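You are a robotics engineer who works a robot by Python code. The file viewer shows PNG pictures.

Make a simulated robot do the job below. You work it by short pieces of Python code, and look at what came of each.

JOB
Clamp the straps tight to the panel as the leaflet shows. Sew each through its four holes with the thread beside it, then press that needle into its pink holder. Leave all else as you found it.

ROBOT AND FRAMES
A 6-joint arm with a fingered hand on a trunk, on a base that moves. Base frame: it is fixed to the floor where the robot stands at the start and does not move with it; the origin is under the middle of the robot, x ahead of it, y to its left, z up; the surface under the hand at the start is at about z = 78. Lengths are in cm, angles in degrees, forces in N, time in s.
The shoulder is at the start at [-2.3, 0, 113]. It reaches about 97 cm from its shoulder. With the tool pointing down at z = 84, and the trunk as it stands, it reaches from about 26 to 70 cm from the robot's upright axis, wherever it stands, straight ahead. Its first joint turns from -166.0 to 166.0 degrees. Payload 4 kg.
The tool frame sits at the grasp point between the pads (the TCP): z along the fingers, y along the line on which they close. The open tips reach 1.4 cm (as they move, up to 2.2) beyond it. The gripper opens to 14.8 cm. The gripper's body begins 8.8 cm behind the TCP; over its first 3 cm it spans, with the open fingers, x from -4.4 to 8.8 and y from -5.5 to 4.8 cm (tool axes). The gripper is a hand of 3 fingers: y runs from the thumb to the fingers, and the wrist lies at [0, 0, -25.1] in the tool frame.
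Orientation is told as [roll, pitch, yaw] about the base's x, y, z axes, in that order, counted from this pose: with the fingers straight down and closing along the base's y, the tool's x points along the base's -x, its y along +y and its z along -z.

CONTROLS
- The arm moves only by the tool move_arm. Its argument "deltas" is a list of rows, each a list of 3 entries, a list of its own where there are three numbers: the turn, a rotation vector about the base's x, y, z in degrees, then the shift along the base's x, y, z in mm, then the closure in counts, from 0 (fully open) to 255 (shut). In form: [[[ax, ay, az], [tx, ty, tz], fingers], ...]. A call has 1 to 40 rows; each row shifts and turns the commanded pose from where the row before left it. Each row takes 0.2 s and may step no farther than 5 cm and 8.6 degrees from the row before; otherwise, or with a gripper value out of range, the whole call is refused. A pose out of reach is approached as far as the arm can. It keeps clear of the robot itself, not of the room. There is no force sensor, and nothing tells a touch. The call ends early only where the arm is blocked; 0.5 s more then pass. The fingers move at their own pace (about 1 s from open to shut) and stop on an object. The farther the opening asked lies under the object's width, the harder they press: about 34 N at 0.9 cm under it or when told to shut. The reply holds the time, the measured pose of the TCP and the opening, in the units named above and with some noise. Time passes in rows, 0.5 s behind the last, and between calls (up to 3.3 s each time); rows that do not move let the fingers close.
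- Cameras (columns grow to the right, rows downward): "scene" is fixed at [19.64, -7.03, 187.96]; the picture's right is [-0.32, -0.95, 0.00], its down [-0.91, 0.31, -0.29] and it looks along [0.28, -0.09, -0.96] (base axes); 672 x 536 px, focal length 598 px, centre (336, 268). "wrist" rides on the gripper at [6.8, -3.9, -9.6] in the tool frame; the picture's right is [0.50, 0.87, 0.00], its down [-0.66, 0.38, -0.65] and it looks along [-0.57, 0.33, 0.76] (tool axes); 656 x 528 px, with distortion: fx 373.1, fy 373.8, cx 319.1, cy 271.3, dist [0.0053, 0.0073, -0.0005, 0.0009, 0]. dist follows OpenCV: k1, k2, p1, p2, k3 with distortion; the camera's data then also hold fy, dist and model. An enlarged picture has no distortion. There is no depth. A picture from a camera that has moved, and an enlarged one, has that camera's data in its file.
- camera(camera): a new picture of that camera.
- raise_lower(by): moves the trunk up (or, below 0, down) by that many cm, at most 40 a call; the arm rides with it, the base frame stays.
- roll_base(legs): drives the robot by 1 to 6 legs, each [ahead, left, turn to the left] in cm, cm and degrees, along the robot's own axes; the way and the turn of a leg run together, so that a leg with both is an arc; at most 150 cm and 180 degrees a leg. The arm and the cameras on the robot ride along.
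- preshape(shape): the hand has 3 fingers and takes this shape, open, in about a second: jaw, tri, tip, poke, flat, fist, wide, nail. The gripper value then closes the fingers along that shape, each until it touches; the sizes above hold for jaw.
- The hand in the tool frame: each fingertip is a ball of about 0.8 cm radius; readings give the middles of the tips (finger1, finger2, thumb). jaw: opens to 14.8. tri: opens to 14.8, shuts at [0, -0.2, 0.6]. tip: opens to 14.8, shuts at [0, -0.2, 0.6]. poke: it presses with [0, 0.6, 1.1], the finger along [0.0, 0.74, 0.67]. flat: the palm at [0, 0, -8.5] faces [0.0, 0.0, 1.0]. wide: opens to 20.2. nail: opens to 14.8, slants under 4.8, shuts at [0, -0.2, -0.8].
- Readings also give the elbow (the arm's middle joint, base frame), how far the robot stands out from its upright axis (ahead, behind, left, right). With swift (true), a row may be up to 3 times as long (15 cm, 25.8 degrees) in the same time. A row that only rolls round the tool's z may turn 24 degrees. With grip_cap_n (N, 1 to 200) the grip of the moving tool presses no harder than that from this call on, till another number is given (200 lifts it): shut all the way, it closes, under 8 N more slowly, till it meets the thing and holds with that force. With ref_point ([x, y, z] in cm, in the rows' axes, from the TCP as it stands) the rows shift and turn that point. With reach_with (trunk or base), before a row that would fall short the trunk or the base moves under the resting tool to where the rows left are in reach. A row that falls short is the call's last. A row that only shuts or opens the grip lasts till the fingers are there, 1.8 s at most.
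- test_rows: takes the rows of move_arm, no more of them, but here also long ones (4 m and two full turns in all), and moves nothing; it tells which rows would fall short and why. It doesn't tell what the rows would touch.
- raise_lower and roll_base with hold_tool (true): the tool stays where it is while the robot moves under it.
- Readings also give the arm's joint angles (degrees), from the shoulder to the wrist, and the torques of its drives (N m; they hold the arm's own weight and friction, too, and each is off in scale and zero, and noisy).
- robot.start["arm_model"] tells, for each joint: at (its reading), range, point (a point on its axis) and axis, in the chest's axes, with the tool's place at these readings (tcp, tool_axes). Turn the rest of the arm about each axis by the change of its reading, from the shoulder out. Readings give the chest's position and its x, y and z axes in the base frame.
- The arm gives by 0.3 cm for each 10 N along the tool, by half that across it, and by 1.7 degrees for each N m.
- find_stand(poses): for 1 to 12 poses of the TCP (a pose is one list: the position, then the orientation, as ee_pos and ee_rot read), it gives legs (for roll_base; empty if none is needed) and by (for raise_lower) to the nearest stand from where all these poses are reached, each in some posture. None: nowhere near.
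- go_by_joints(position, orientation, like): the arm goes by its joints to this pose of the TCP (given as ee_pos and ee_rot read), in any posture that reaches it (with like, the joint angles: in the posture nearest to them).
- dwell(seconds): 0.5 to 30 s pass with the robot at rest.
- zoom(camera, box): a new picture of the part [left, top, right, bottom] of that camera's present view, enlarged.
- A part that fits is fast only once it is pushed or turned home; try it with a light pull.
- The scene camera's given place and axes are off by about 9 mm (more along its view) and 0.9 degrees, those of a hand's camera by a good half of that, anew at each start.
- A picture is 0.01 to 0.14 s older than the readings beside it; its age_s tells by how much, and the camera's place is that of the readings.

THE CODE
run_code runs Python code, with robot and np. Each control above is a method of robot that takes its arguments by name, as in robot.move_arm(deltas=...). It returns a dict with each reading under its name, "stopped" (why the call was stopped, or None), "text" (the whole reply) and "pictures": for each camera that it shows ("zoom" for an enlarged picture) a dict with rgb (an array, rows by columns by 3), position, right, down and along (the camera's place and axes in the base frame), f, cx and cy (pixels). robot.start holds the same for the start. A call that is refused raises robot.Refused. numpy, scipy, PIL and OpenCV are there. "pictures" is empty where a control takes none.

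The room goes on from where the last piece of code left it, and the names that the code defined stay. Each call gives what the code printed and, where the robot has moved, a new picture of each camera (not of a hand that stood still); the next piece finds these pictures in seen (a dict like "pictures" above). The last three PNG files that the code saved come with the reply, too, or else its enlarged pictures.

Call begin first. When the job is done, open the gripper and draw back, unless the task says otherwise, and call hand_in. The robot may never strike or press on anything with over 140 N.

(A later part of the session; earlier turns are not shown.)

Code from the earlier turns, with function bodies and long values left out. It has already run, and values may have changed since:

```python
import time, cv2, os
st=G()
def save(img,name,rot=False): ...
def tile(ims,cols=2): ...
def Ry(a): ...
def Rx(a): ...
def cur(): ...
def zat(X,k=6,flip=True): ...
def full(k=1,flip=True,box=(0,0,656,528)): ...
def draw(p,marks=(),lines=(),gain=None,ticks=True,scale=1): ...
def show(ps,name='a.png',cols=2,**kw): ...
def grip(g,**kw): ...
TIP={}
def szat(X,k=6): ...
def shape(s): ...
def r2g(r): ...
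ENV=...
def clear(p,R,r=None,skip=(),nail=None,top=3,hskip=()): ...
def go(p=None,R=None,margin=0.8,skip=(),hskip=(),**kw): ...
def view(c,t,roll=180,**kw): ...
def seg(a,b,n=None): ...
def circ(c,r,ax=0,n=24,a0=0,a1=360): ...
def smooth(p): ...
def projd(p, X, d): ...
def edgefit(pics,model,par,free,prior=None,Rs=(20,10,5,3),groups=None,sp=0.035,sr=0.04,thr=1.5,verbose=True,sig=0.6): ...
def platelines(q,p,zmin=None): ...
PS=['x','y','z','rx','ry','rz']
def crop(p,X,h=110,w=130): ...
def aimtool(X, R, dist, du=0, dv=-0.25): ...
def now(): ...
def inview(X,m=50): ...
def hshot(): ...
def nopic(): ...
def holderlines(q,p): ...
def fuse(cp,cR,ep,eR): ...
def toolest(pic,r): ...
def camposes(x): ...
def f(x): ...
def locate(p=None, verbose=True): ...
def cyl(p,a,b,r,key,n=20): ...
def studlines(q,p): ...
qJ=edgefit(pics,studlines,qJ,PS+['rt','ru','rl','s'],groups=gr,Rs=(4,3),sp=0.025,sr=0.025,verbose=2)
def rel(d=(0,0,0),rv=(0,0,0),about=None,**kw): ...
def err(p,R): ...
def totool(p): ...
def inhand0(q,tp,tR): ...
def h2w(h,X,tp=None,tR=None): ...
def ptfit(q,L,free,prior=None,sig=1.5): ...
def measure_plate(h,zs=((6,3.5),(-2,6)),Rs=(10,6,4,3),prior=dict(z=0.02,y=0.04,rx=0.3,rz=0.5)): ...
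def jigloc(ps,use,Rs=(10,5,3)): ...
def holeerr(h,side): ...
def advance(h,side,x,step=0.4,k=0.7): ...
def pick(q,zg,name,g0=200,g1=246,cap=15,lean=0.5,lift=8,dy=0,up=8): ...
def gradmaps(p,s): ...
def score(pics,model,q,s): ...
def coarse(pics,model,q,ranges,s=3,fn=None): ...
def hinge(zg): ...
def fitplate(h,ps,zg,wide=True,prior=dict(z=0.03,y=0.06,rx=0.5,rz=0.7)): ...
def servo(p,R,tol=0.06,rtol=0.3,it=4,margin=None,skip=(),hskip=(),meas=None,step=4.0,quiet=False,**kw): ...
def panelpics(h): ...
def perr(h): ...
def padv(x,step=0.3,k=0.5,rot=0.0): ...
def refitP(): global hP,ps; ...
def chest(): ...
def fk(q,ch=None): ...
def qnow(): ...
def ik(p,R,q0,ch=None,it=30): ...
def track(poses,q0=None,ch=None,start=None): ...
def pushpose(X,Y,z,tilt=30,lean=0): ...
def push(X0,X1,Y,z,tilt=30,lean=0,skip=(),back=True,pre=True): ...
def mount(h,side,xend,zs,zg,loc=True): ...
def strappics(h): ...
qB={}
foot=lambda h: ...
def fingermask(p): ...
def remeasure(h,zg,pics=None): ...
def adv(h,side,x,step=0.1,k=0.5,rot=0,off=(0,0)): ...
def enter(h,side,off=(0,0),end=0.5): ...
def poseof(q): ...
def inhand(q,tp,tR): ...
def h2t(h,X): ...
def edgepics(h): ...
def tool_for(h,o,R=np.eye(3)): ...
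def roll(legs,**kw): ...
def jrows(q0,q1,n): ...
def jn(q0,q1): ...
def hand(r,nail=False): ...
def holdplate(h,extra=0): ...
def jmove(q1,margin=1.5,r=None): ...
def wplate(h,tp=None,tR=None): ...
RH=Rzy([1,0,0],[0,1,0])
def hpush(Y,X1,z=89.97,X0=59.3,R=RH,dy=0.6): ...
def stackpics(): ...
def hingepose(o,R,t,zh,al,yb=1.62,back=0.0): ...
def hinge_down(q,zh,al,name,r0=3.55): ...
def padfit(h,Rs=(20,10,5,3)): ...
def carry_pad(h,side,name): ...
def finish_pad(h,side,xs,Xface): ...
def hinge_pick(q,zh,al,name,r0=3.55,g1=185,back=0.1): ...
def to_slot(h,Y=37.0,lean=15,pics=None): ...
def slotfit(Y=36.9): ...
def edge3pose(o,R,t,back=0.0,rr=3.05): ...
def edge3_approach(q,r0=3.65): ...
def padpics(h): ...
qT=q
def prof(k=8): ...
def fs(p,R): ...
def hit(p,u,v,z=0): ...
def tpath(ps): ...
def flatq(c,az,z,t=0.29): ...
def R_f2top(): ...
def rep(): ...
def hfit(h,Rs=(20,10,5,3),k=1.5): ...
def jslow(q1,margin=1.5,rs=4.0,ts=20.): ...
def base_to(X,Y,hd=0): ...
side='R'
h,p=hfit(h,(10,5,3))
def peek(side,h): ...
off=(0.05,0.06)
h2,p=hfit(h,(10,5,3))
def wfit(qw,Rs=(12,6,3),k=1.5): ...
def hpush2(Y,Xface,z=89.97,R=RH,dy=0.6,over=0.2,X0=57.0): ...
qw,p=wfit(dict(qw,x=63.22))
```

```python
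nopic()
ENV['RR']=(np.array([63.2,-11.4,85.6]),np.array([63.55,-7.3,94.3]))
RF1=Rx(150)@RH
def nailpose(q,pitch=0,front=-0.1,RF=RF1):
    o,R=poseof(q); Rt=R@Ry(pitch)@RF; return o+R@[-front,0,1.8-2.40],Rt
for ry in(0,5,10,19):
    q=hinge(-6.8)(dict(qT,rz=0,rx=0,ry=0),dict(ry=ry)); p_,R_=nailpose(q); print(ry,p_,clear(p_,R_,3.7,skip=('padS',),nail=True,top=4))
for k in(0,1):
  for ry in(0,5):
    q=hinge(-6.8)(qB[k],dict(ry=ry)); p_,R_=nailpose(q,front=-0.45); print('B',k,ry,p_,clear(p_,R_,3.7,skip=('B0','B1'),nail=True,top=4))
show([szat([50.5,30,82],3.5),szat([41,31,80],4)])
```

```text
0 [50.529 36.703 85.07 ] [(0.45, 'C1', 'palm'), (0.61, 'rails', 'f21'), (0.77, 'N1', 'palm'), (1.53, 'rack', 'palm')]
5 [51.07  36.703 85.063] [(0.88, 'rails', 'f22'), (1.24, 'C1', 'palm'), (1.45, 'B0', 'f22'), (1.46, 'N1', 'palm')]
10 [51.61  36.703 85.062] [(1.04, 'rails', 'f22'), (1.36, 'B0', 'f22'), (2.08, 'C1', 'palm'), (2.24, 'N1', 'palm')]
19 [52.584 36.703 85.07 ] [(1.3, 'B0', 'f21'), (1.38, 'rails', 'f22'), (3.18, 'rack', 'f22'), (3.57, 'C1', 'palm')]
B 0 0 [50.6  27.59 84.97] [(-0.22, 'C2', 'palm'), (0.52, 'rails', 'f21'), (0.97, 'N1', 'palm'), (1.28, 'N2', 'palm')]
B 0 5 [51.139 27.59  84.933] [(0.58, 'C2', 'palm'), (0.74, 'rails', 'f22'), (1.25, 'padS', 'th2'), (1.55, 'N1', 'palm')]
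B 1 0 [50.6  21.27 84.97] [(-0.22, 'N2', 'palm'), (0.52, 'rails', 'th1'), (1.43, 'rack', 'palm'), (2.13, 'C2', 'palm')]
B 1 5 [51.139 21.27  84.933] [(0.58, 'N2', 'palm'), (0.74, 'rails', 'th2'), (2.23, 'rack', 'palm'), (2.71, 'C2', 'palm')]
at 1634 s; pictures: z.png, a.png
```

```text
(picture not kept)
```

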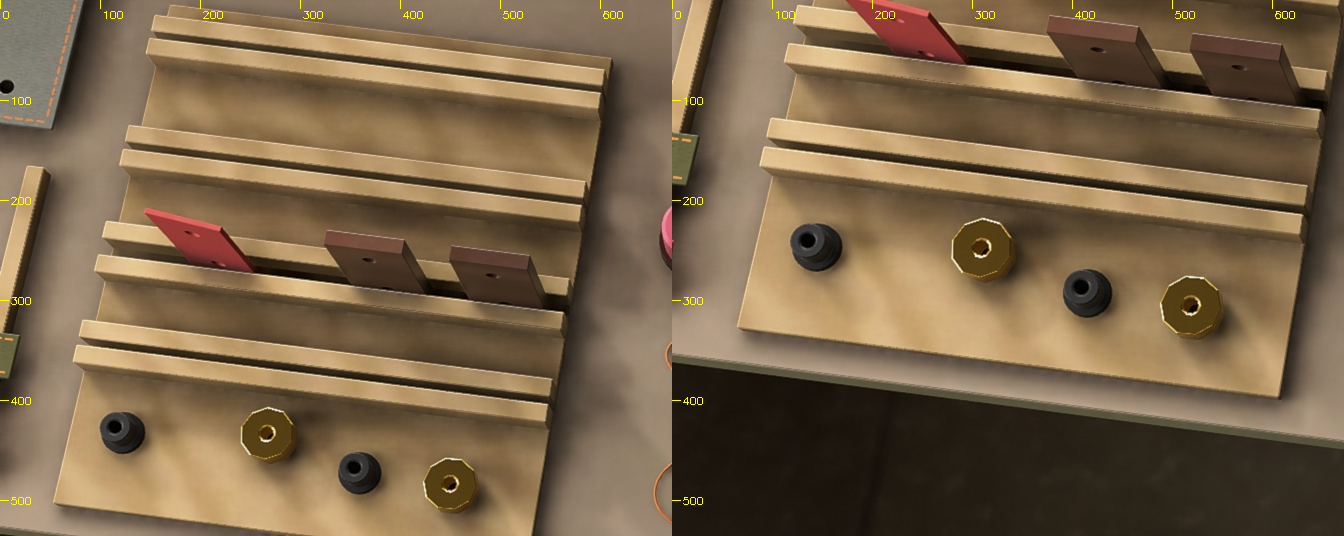

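```python
nopic()
side='L'
Rt=Ry(15)@RF1; pA=np.array([50.4,36.7,86.0])-Rt[:,2]*1.55
print(track([([52,-5,99],RH),([50,15,101],Rx(75)@RH),([48,30,99],RF1),(pA+[-3,0,6],Rt),(pA,Rt)])[-1])
go([52,-5,99],RH,quiet=True); go([50,15,101],Rx(75)@RH,quiet=True); go([48,30,99],RF1,quiet=True); go(pA+[-3,0,6],Rt,quiet=True); go(pA+[-1.5,0,0],Rt,quiet=True,step=2); servo(pA+[-0.6,0,0],Rt,tol=0.15,it=2,step=0.5)
rel([1.9,0,0],step=0.15); now(); rel([-4,0,1],step=1); shape('nail'); grip(154); now()
p=zat([51.5,36.8,84],2); s=szat([51.5,36.8,84],6); show([p,s])
```

```text
q [ 19.  44. 132. -17. -93. -89.] min|j6| 92  limit margin 15  minJ2 44 err 0.00
  q [-15.  40. 137.  17. -94. -16.] min|j6| 94  limit margin 9  minJ2 40 err 0.00
  q [-38.  46. 125.  40. -91.  55.] min|j6| 91  limit margin 11  minJ2 40 err 0.00
  q [-46.  48. 118.  50. -73.  50.] min|j6| 73  limit margin 23  minJ2 46 err 0.00
  q [-43.  57. 110.  47. -73.  51.] min|j6| 73  limit margin 31  minJ2 51 err 0.00
[-42.604  57.496 109.848  46.564 -73.481  51.035]
servo 1 at [48.31 36.62 86.41] err [-0.    0.08 -0.01] [-0.16 -0.05 -0.04] w 0.61
at 1659 s; pictures: scene, wrist, z.png, a.png
```

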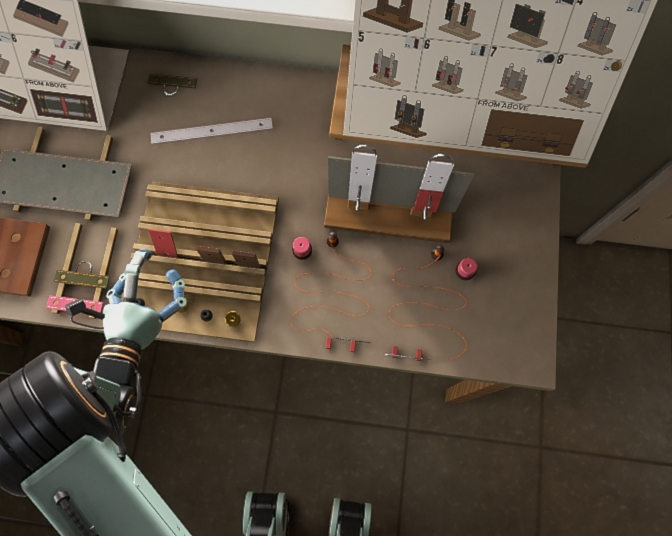

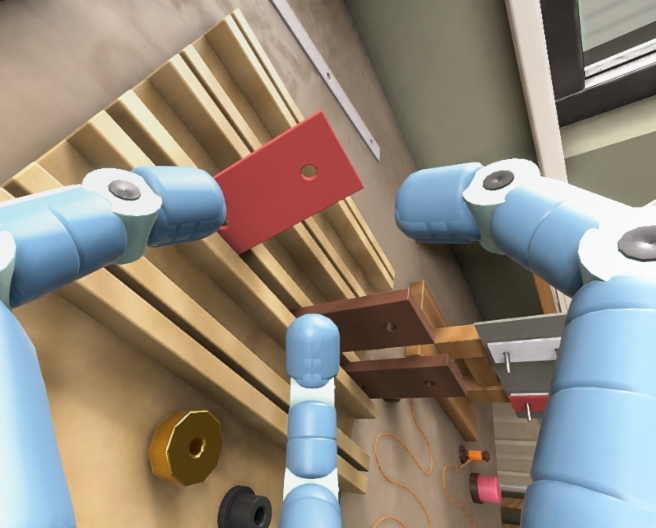

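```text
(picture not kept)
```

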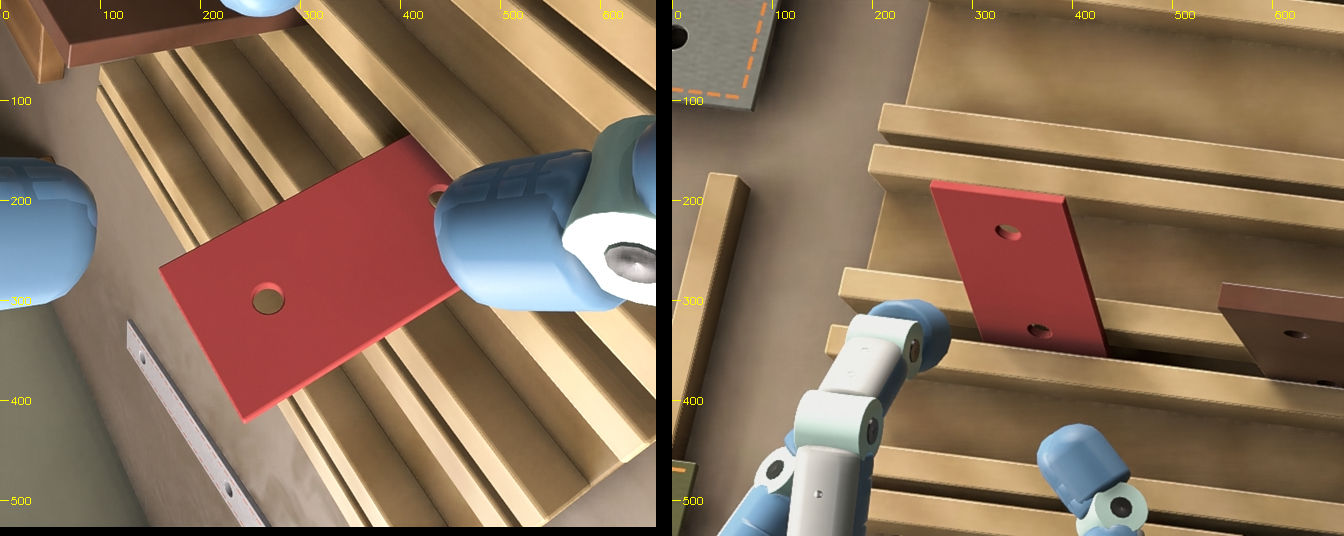

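```python
nopic()
q=dict(qT,id='T%f'%time.time(),x=52.3,y=36.7,z=85.25,ry=18,rz=0,rx=0)
L=[(p,[0,2,1.8],(243,417)),(p,[0,-2,1.8],(160,268)),(p,[0,0,0],(268,298)),(s,[0,0,0],(1008-672,232)),(s,[0,0,-5],(1040-672,330))]
q=ptfit(q,L,PS); q=edgefit([fingermask(p)],platelines,q,PS,Rs=(10,5,3))
ENV['padS']=(np.array([50,34.6,79]),np.array([53.3,38.9,87.3]))
def qfit(q,Rs=(12,6,3),k=1.6,free=PS,**kw):
    o,R=poseof(q); p=fingermask(zat(o+R@[0,0,-2.0],k)); q=edgefit([p],platelines,dict(q,id='w%f'%time.time()),free,Rs=Rs,**kw); o,R=poseof(q)
    print('tips',((st.tp+st.tips@st.tR.T-o)@R).round(2).tolist()); return q,p
pt,Rt=nailpose(q); servo(pt-Rt[:,2]*1.6,Rt,tol=0.1,step=1,it=3); q,p=qfit(q)
pt,Rt=nailpose(q); print(clear(pt,Rt,3.7,skip=('padS',),top=3)); servo(pt-Rt[:,2]*0.9,Rt,tol=0.08,step=0.5,it=3); q,p=qfit(q)
save(draw(p,lines=platelines(q,p)),'a.png')
```

```text
x=52.298(0.041) y=36.635(0.022) z=85.274(0.030) rx=0.987(0.675) ry=18.968(0.756) rz=3.712(1.637) [ 1. -0. -1.  0.  0. -2. -1. -2. -1. -0.]
x=52.237(0.070) y=36.684(0.027) z=85.322(0.033) rx=1.229(0.347) ry=18.831(0.542) rz=2.891(0.751) | n [187] med [0.5]
servo 3 at [50.69 36.57 85.3 ] err [-0.07  0.05 -0.06] [ 0.23 -0.11 -0.33] w 5.77
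x=52.376(0.046) y=36.654(0.023) z=85.359(0.026) rx=0.975(0.307) ry=18.975(0.444) rz=1.735(0.598) | n [174] med [0.4]
tips [[-1.73, 0.05, 3.11], [-1.73, -3.26, -2.33], [-1.9, 3.14, -2.53]]
[(0.99, 'rails', 'f22'), (1.24, 'B0', 'f22'), (2.79, 'rack', 'f22')]
servo 3 at [51.31 36.61 85.06] err [ 0.11  0.03 -0.01] [0.01 0.1  0.16] w 5.77
x=52.313(0.044) y=36.655(0.025) z=85.370(0.025) rx=0.828(0.291) ry=18.726(0.395) rz=1.499(0.543) | n [182] med [0.5]
tips [[-0.99, 0.04, 3.1], [-1.08, -3.23, -2.38], [-1.11, 3.18, -2.51]]
at 1674 s; pictures: scene, wrist, z.png, a.png
```

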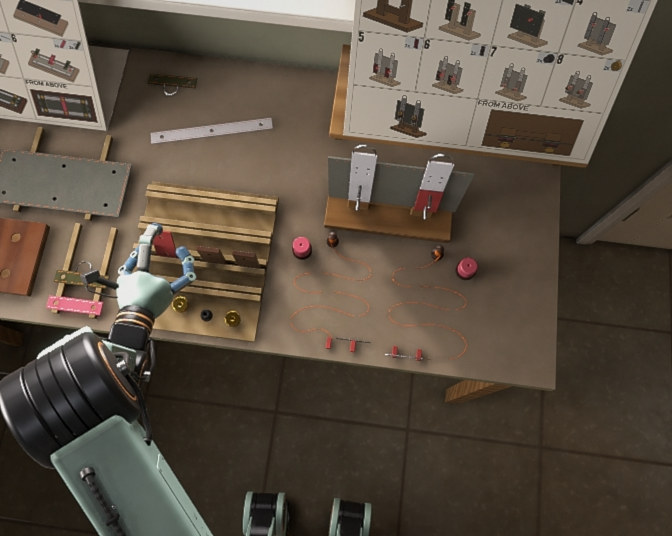

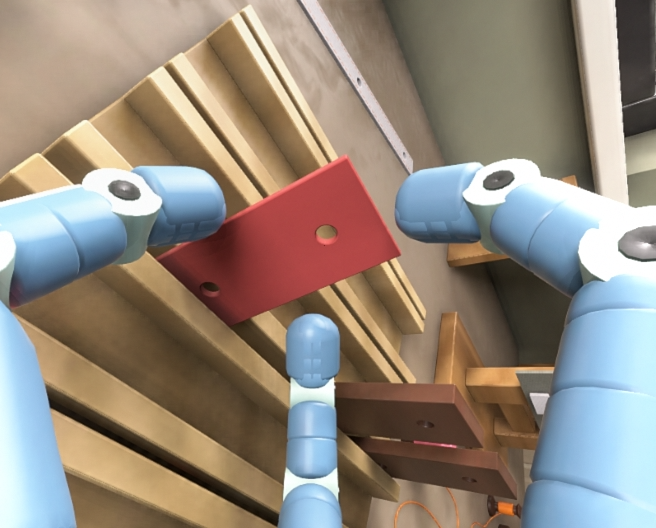

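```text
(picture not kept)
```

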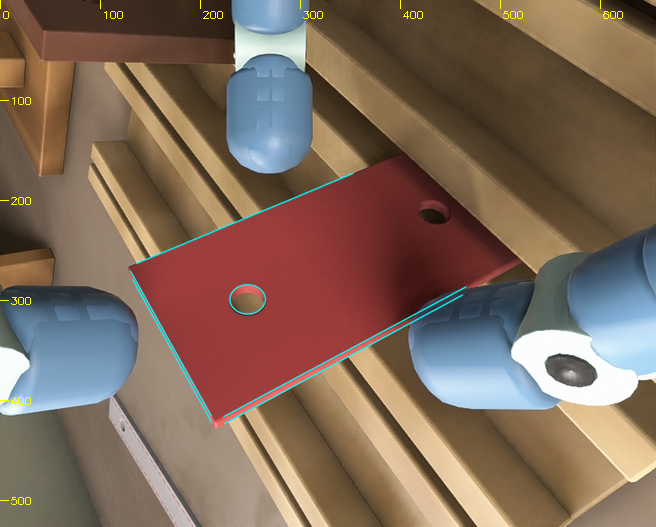

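```python
nopic()
q=dict(q,rz=1.0); pt,Rt=nailpose(q); servo(pt,Rt,tol=0.07,step=0.3,it=4); q,p=qfit(q)
grip(215,grip_cap_n=5); robot.dwell(seconds=1); now(); q2,p=qfit(q); print(st.tips.tolist(),st.last['grip_width'])
save(draw(p,lines=platelines(q2,p)),'a.png')
```

```text
servo 4 at [52.18 36.66 84.63] err [ 0.03 -0.    0.14] [-0.22  0.32  0.02] w 5.77
x=52.289(0.034) y=36.707(0.022) z=85.257(0.020) rx=0.743(0.237) ry=18.525(0.300) rz=1.398(0.445) | n [187] med [0.4]
tips [[-0.06, -0.0, 3.08], [-0.15, -3.23, -2.41], [-0.13, 3.18, -2.51]]
x=52.301(0.041) y=36.670(0.027) z=85.352(0.027) rx=0.494(0.266) ry=18.141(0.355) rz=1.422(0.513) | n [125] med [0.4]
tips [[-0.66, -0.2, 2.25], [-0.59, -2.57, -2.06], [-0.5, 2.65, -2.07]]
[[2.37, 1.47, -0.88], [-2.55, 1.42, -0.8], [0.01, -3.13, -0.73]] 4.56
at 1687 s; pictures: scene, wrist, z.png, a.png
```

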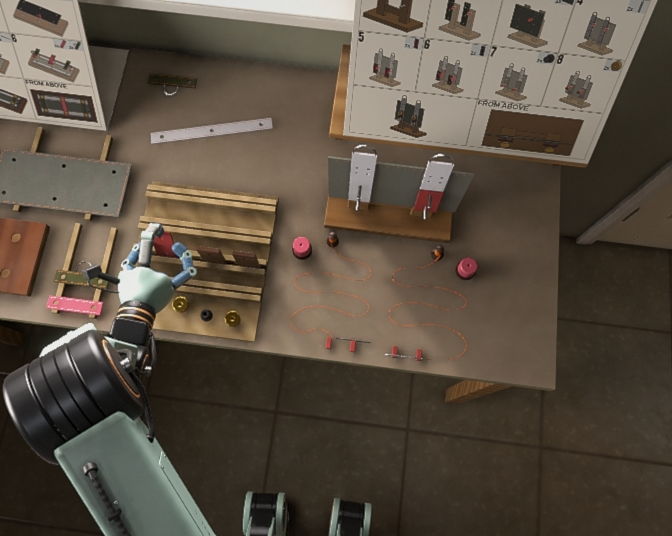

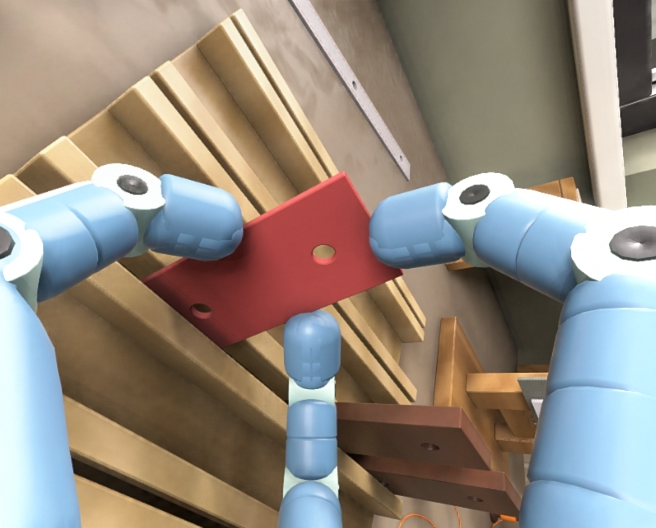

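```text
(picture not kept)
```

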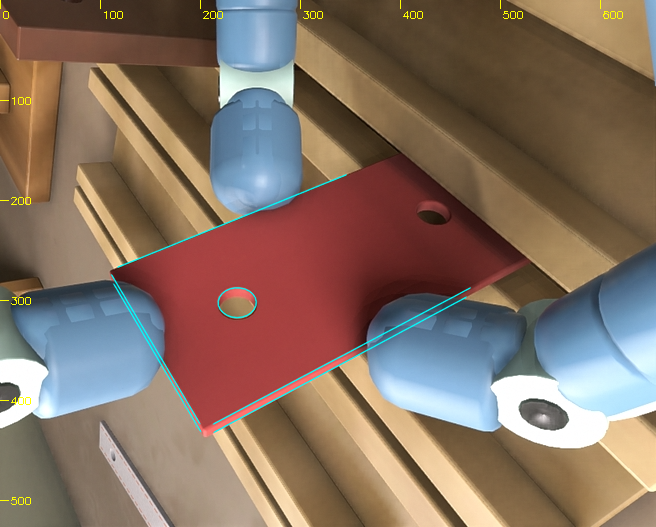

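```python
nopic()
o,R=poseof(q2); h=inhand(q2,st.tp,st.tR); h['zlo']=-4.5
rel(R[:,2]*0.8+[-0.05,0,0],step=0.3); now(); h,p=hfit(h,(10,5,3)); robot.dwell(seconds=3); now(); h1,p=hfit(h,(10,5,3))
d=max(abs(h1[k]-h[k]) for k in 'xyz'); print(d,h2w(h1,[0,0,-6.8]))
if d<0.06 and h2w(h1,[0,0,-6.8])[2]>79.3:
    rel(R[:,2]*2.5+[-0.1,0,0],step=0.5); rel([0,0,4],step=1); now(); h1.pop('zlo'); h,p=hfit(h1,(10,5,3)); holdplate(h); del ENV['padS']
save(draw(p,lines=platelines(h,p)),'a.png')
```

```text
x=0.033(0.019) y=0.324(0.029) z=0.347(0.049) rx=1.731(0.235) ry=0.195(0.403) rz=-0.843(0.529) | n [123] med [0.5]
tips in plate [[-0.67, -0.12, 2.19], [-0.56, -2.58, -1.6], [-0.41, 2.54, -1.9]] w 4.51
x=0.012(0.018) y=0.263(0.026) z=0.297(0.046) rx=1.001(0.197) ry=-1.520(0.357) rz=-1.849(0.519) | n [124] med [0.4]
tips in plate [[-0.81, -0.12, 2.35], [-0.62, -2.56, -1.56], [-0.56, 2.57, -1.79]] w 4.52
0.06035254908361248 [50.321 36.94  79.311]
at 1696 s; pictures: scene, wrist, z.png, a.png
```

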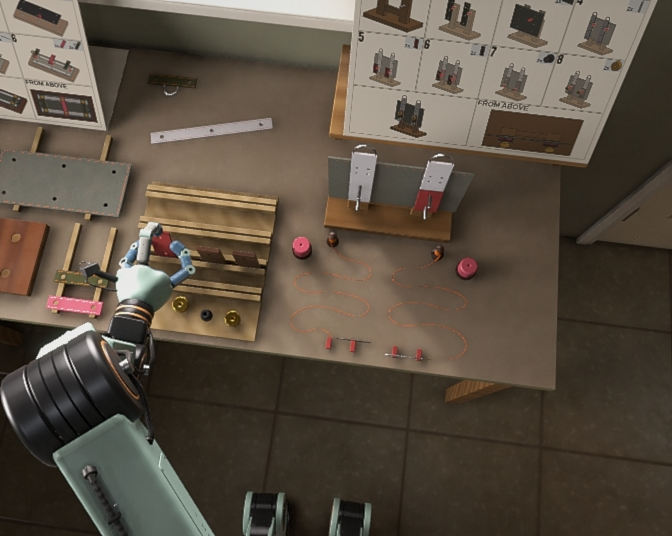

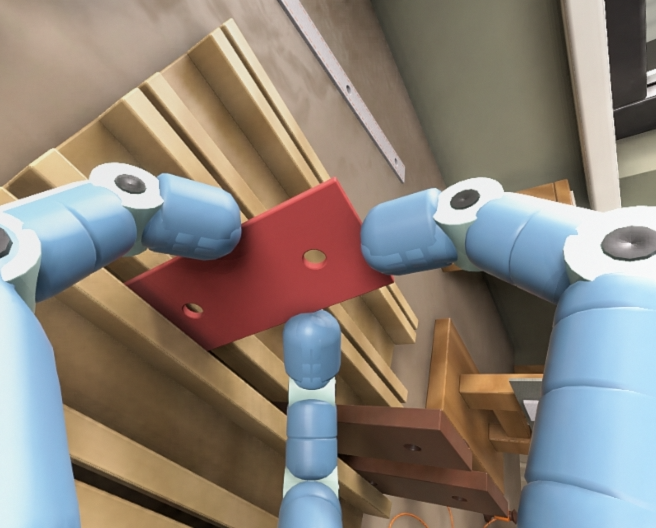

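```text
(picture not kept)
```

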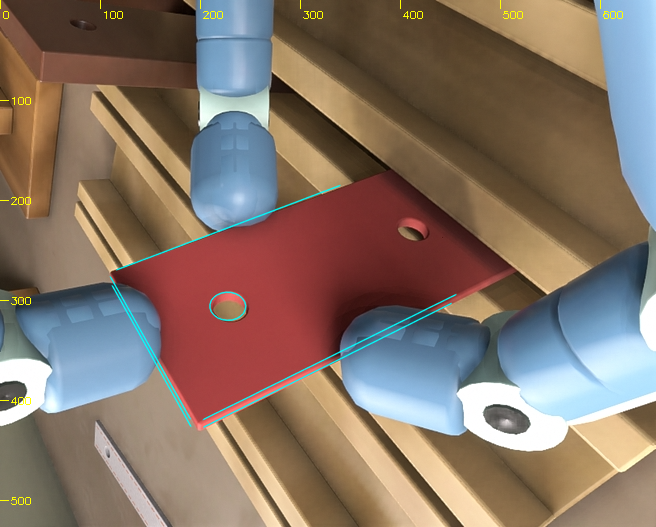

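```python
nopic()
h1['zlo']=-5.4
h,p=hfit(h1,(10,5,3)); robot.dwell(seconds=3); now(); h1,p=hfit(h,(5,3))
d=max(abs(h1[k]-h[k]) for k in 'xyz'); print(d,h2w(h1,[0,0,-6.8]))
if d<0.05:
    rel(R[:,2]*2.5+[-0.1,0,0],step=0.5); rel([0,0,4],step=1); now(); h1.pop('zlo'); h,p=hfit(h1,(10,5,3)); holdplate(h); del ENV['padS']
save(draw(p,lines=platelines(h,p)),'a.png')
```

```text
x=0.019(0.012) y=0.256(0.022) z=0.279(0.035) rx=0.884(0.148) ry=-1.755(0.254) rz=-2.041(0.344) | n [152] med [0.4]
tips in plate [[-0.82, -0.12, 2.35], [-0.63, -2.55, -1.56], [-0.59, 2.58, -1.78]] w 4.52
x=-0.003(0.012) y=0.279(0.021) z=0.279(0.034) rx=0.497(0.141) ry=-1.635(0.247) rz=-2.025(0.342) | n [152] med [0.4]
tips in plate [[-0.67, -0.1, 2.28], [-0.63, -2.57, -1.58], [-0.59, 2.56, -1.78]] w 4.51
0.02312049330756971 [50.363 36.907 79.297]
x=0.012(0.010) y=0.285(0.018) z=0.128(0.029) rx=0.286(0.110) ry=2.990(0.198) rz=-2.462(0.251) | n [177] med [0.3]
tips in plate [[-1.0, -0.05, 1.96], [-0.69, -2.53, -1.69], [-0.71, 2.5, -1.81]] w 4.41
at 1707 s; pictures: scene, wrist, z.png, a.png
```

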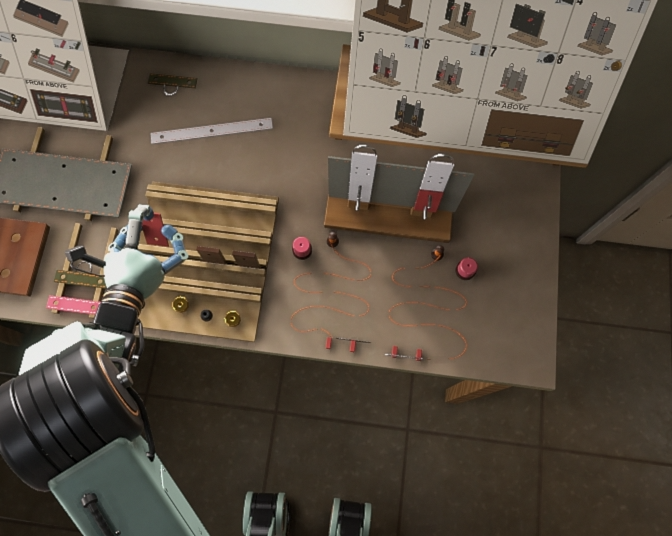

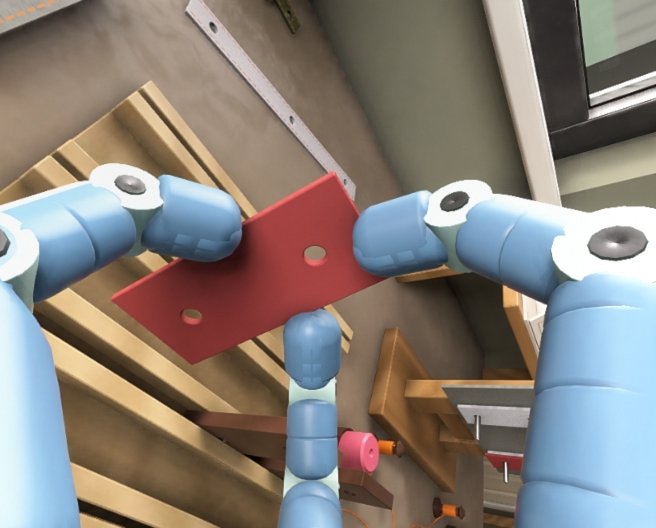

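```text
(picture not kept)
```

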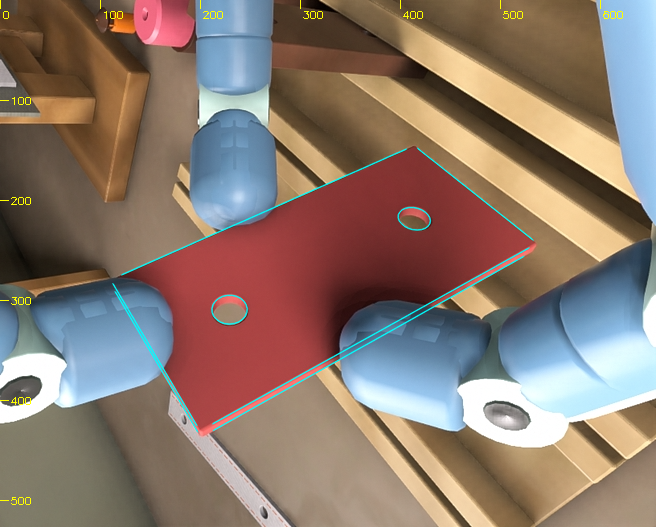

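```python
nopic()
for i in range(3):
    robot.dwell(seconds=1.5); now(); h,p=hfit(h,(10,5,3))
show([p,szat(h2w(h,[0,0,1]),10)])
```

```text
x=-0.035(0.010) y=0.320(0.017) z=0.116(0.028) rx=-0.212(0.103) ry=3.058(0.194) rz=-3.639(0.260) | n [178] med [0.3]
tips in plate [[-1.01, -0.15, 1.95], [-0.69, -2.55, -1.63], [-0.77, 2.44, -1.8]] w 4.4
x=-0.033(0.010) y=0.317(0.017) z=0.113(0.028) rx=-0.182(0.104) ry=3.083(0.194) rz=-3.630(0.260) | n [179] med [0.3]
tips in plate [[-1.01, -0.14, 1.95], [-0.69, -2.55, -1.63], [-0.77, 2.44, -1.8]] w 4.4
x=-0.035(0.010) y=0.319(0.017) z=0.115(0.028) rx=-0.197(0.103) ry=3.068(0.193) rz=-3.652(0.260) | n [178] med [0.3]
tips in plate [[-1.01, -0.15, 1.95], [-0.69, -2.55, -1.63], [-0.77, 2.44, -1.8]] w 4.4
at 1718 s; pictures: scene, wrist, z.png, a.png
```

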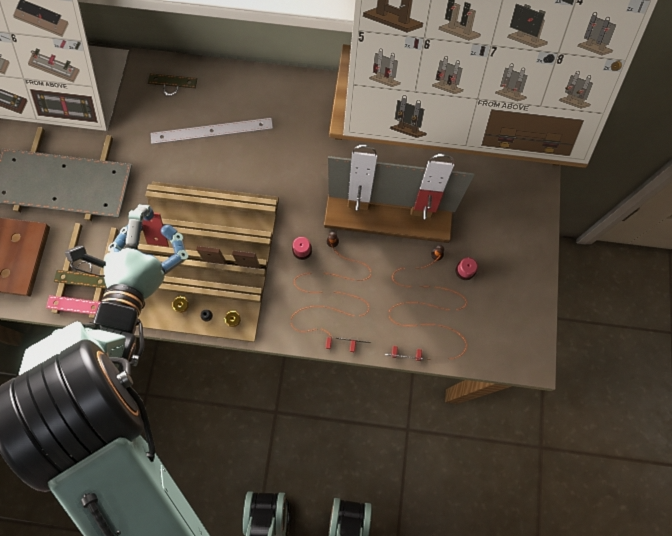

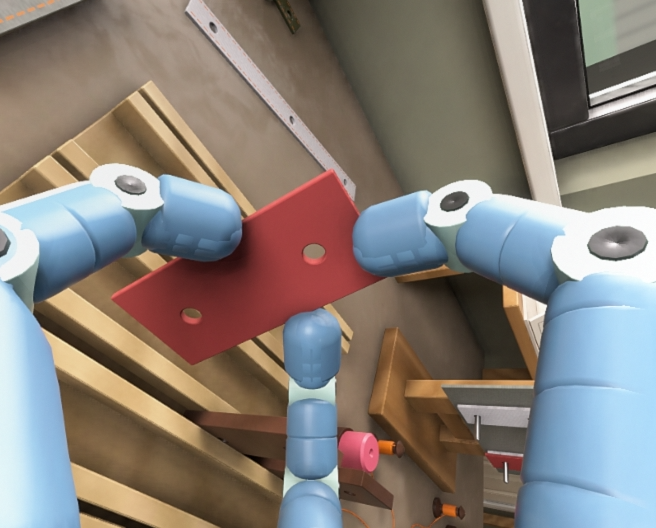

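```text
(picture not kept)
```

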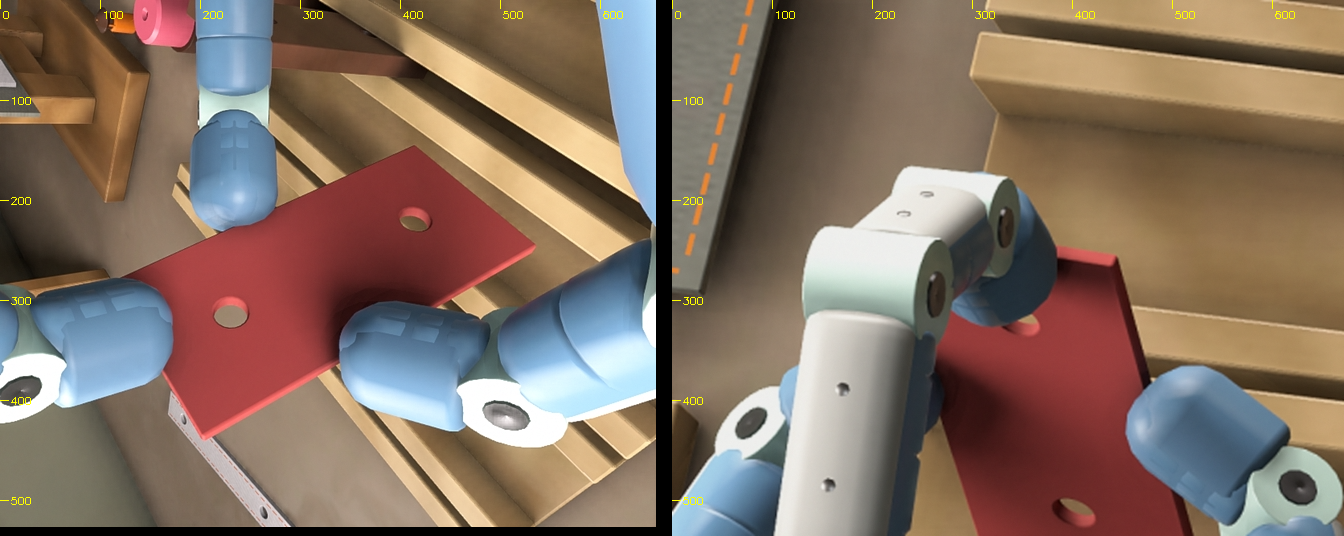

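```python
nopic()
side='L'
pt,Rt=tool_for(h,TIP[side+'U']+[-2.5,0,0]); track([([52,36,97],st.tR),([54,pt[1],97],Rt),(pt,Rt),(pt+[3.5,0,0],Rt)])
go([52,36.6,97],step=1,quiet=True,margin=0.3); go([54,pt[1],97],Rt,step=1.2,quiet=True,margin=2); now(); h,p=hfit(h,(10,5,3))
pt,Rt=tool_for(h,TIP[side+'U']+[-2.5,0,0]); servo(pt,Rt,tol=0.1,margin=0.5,step=1.0)
h,p=hfit(h,(10,5,3)); print(holeerr(h,side))
```

```text
  q [-40.  41. 114.  47. -60.  42.] min|j6| 60  limit margin 33  minJ2 41 err 0.00
  q [  9.  49. 128. -10. -98.  61.] min|j6| 64  limit margin 16  minJ2 40 err 0.00
  q [  8.  57. 116.  -9. -94.  62.] min|j6| 94  limit margin 18  minJ2 52 err 0.00
  q [  7.  58. 110.  -9. -88.  62.] min|j6| 88  limit margin 24  minJ2 58 err 0.00
x=-0.067(0.009) y=0.345(0.017) z=0.097(0.028) rx=-0.422(0.094) ry=3.389(0.194) rz=-4.127(0.272) | n [181] med [0.3]
tips in plate [[-1.04, -0.2, 1.93], [-0.64, -2.48, -1.65], [-0.79, 2.4, -1.8]] w 4.36
servo 3 at [58.71  2.42 92.23] err [ 0.    0.   -0.03] [ 0.18 -0.18 -0.02] w 4.35
x=-0.069(0.010) y=0.305(0.017) z=0.067(0.029) rx=0.101(0.101) ry=3.451(0.208) rz=-3.867(0.269) | n [182] med [0.4]
tips in plate [[-1.07, -0.16, 1.97], [-0.66, -2.54, -1.64], [-0.81, 2.4, -1.79]] w 4.35
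(array([-2.469, -0.018, -0.006]), array([-2.49 ,  0.011, -0.006]))
at 1737 s; pictures: scene, wrist, z.png
```

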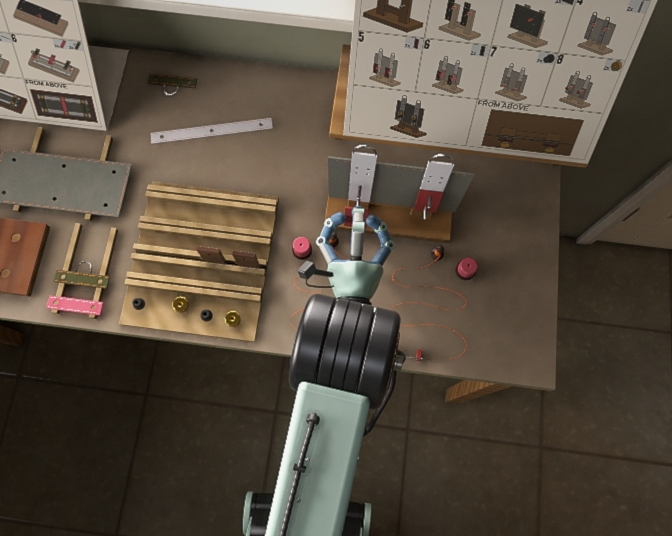

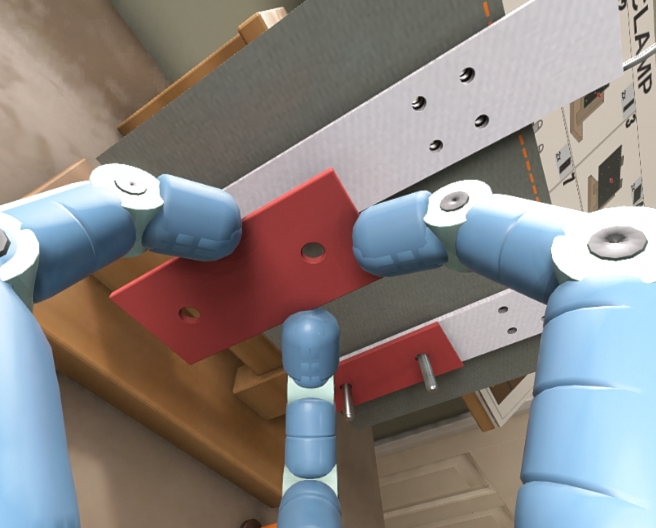

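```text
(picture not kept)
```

```python
nopic()
t=h['t']; adv(h,side,-t-0.8,0.4,rot=0.4); adv(h,side,-t-0.2,0.2,rot=0.3)
def peek2(side,h,other):
    ims=[]
    for n in('U','L'):
        p=zat(TIP[side+n],10); ims.append(draw(p,lines=[circ(TIP[side+n],0.195),circ(TIP[side+n]+[0.15,0,0],0.3)]+platelines(wplate(h),p),gain=1.3))
    s=szat(TIP[side+'U']+[0,0,-2],8); ims.append(draw(s,lines=[circ(TIP[side+'U'],0.195)]+platelines(wplate(h),s)[:2]))
    p=zat(TIP[other+'U']+[1,0,-2],5); ims.append(draw(p,lines=studlines(dict(qJ,use=[other+'U',other+'L']),p)))
    save(tile(ims),'a.png')
peek2(side,h,'R')
```

```text
holes [-1.18  0.02 -0.08] [-1.2   0.05 -0.08]
holes [-0.32  0.24 -0.  ] [-0.34  0.27 -0.  ]
at 1744 s; pictures: scene, wrist, z.png, a.png
```

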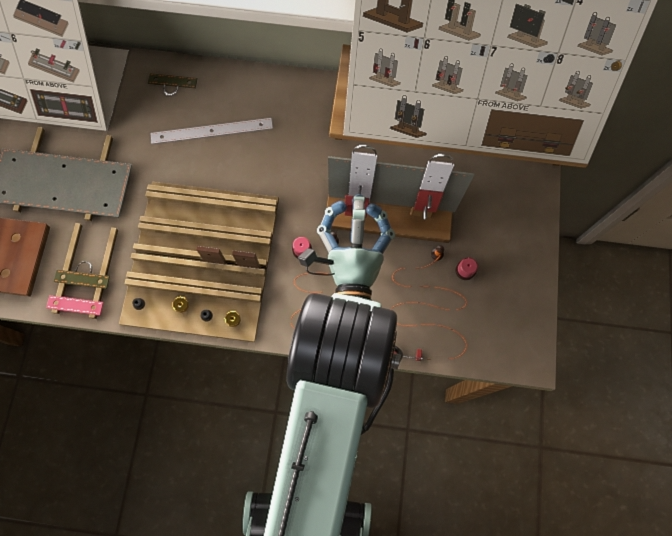

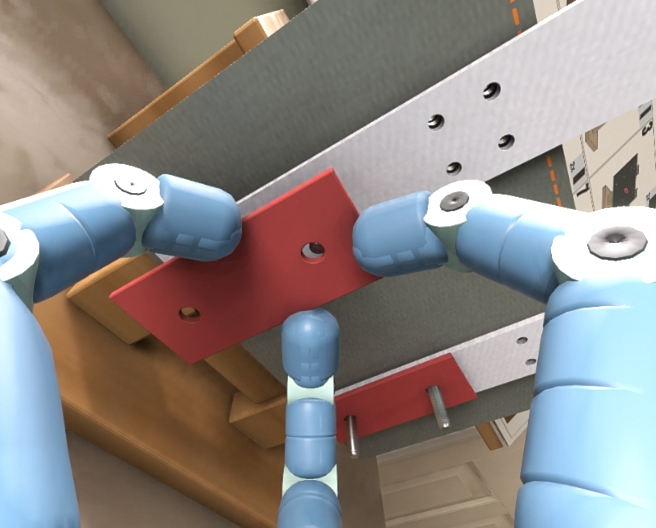

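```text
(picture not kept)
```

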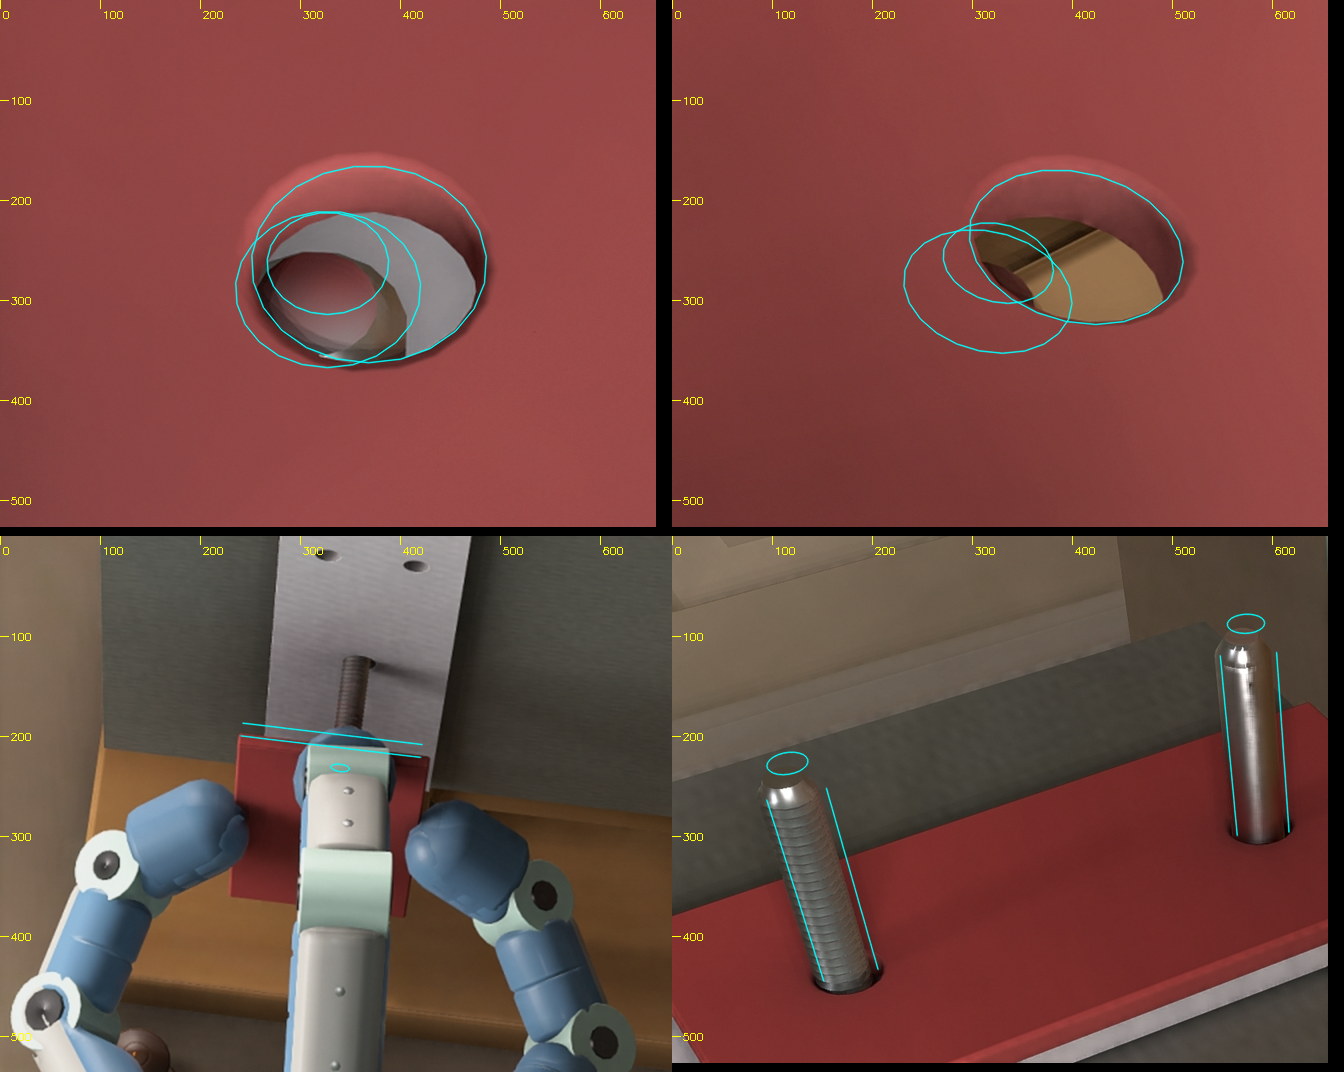

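```python
nopic()
off=(0.05,0.06)
for i in range(4):
    e=adv(h,side,-t-0.05,rot=0.3,off=off)
    if e<0.07: break
adv(h,side,-t+0.3,off=off); adv(h,side,-t+0.55,off=off); h2,p=hfit(h,(10,5,3)); peek2(side,h,'R')
```

```text
holes [-0.43  0.01  0.  ] [-0.45  0.04  0.  ]
holes [-0.09 -0.06  0.08] [-0.11 -0.03  0.08]
holes [0.3  0.01 0.12] [0.28 0.03 0.12]
x=-0.049(0.011) y=0.315(0.018) z=0.034(0.031) rx=-0.268(0.109) ry=3.693(0.219) rz=-3.973(0.287) | n [180] med [0.6]
tips in plate [[-1.11, -0.17, 1.94], [-0.69, -2.51, -1.64], [-0.84, 2.42, -1.8]] w 4.36
at 1754 s; pictures: scene, wrist, z.png, a.png
```

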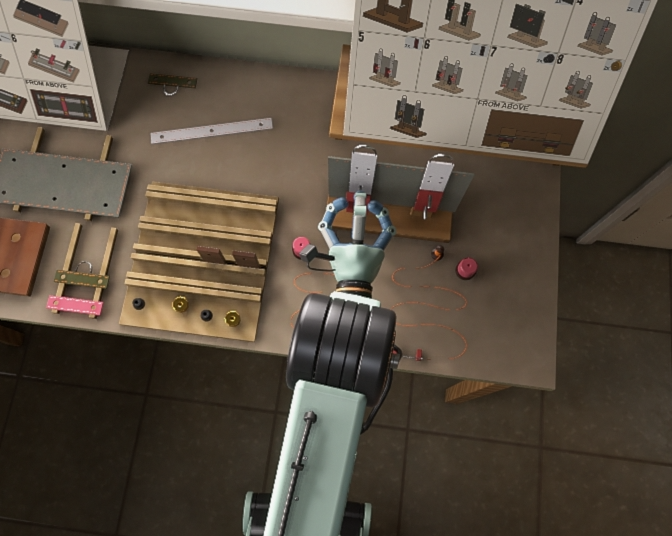

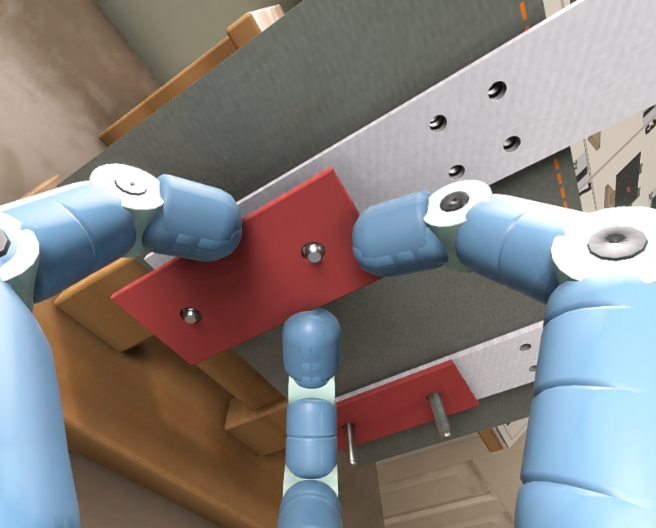

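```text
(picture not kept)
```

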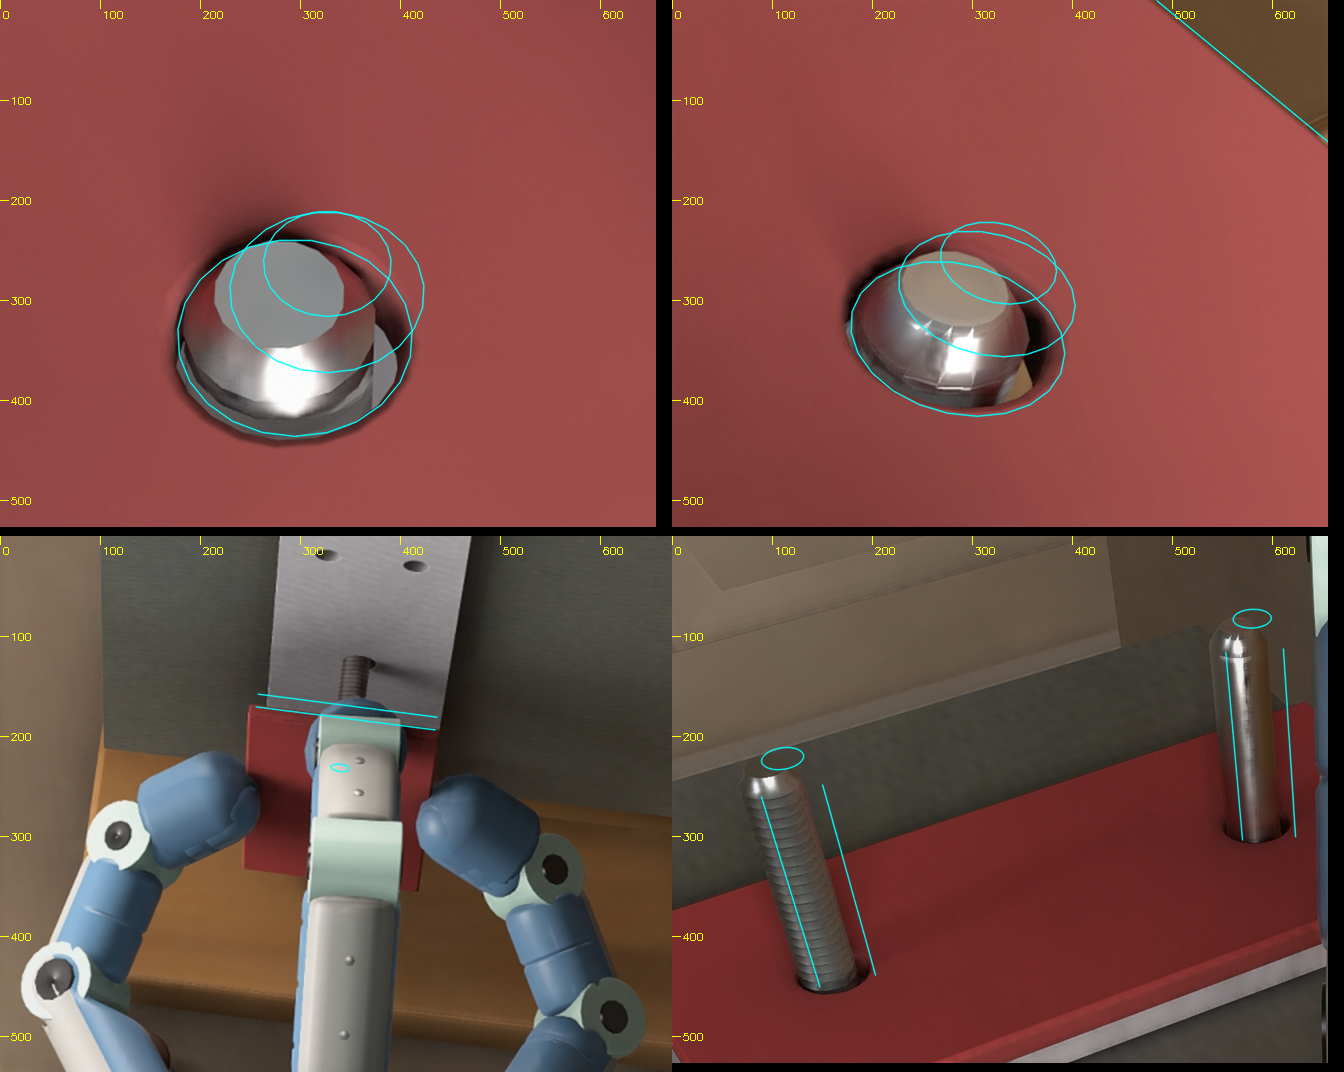

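```python
nopic()
off=(0.03,0.1)
for x in(0.6,0.95,1.3): adv(h,side,x,off=off,step=0.15)
h2,p=hfit(h,(10,5,3))
grip(152,grip_cap_n=15); robot.dwell(seconds=1); now(); print(st.tips.tolist()); st.held=None; qw,p=wfit(wplate(h2))
show([p,szat(TIP['LU']+[0,0,-2],6)])
```

```text
holes [ 0.64 -0.01  0.08] [0.62 0.03 0.08]
holes [ 0.98  0.06 -0.01] [ 0.96  0.08 -0.01]
holes [ 1.33 -0.02  0.1 ] [1.31 0.01 0.1 ]
x=-0.145(0.010) y=0.352(0.018) z=0.107(0.030) rx=0.060(0.114) ry=5.964(0.216) rz=-2.644(0.248) | n [167] med [0.4]
tips in plate [[-1.12, -0.23, 1.92], [-0.37, -2.64, -1.71], [-0.56, 2.3, -1.77]] w 4.35
[[3.25, 1.96, -0.1], [-3.36, 1.88, -0.1], [-0.06, -3.8, -0.1]]
x=62.238(0.027) y=2.810(0.013) z=92.509(0.008) rx=-1.645(0.104) ry=-0.664(0.205) rz=-3.680(0.277) | n [206] med [0.7]
U [1.15 0.17 0.04] L [0.96 0.04 0.05] tips [[-0.22, -0.64, 3.67], [0.64, -3.6, -2.18], [-0.06, 2.93, -1.93]]
at 1766 s; pictures: scene, wrist, z.png, a.png
```

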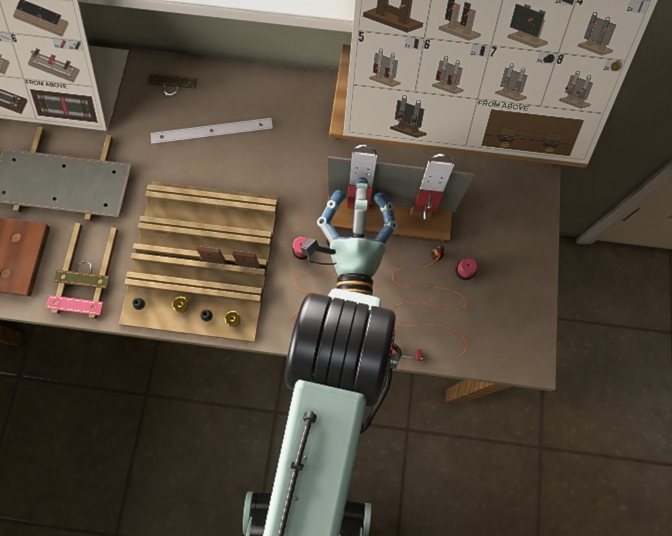

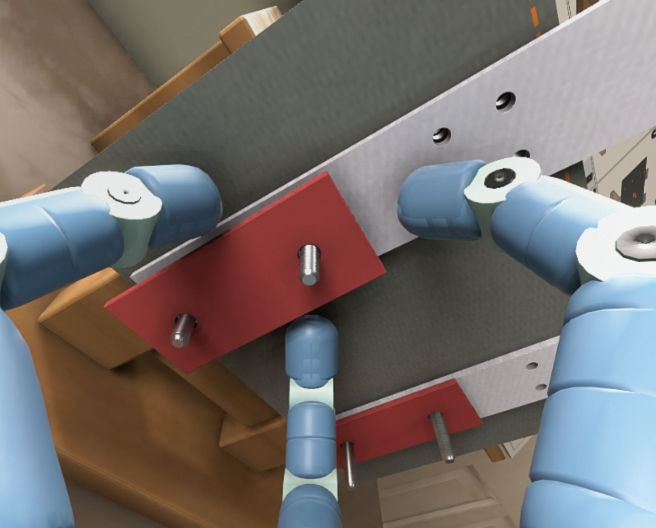

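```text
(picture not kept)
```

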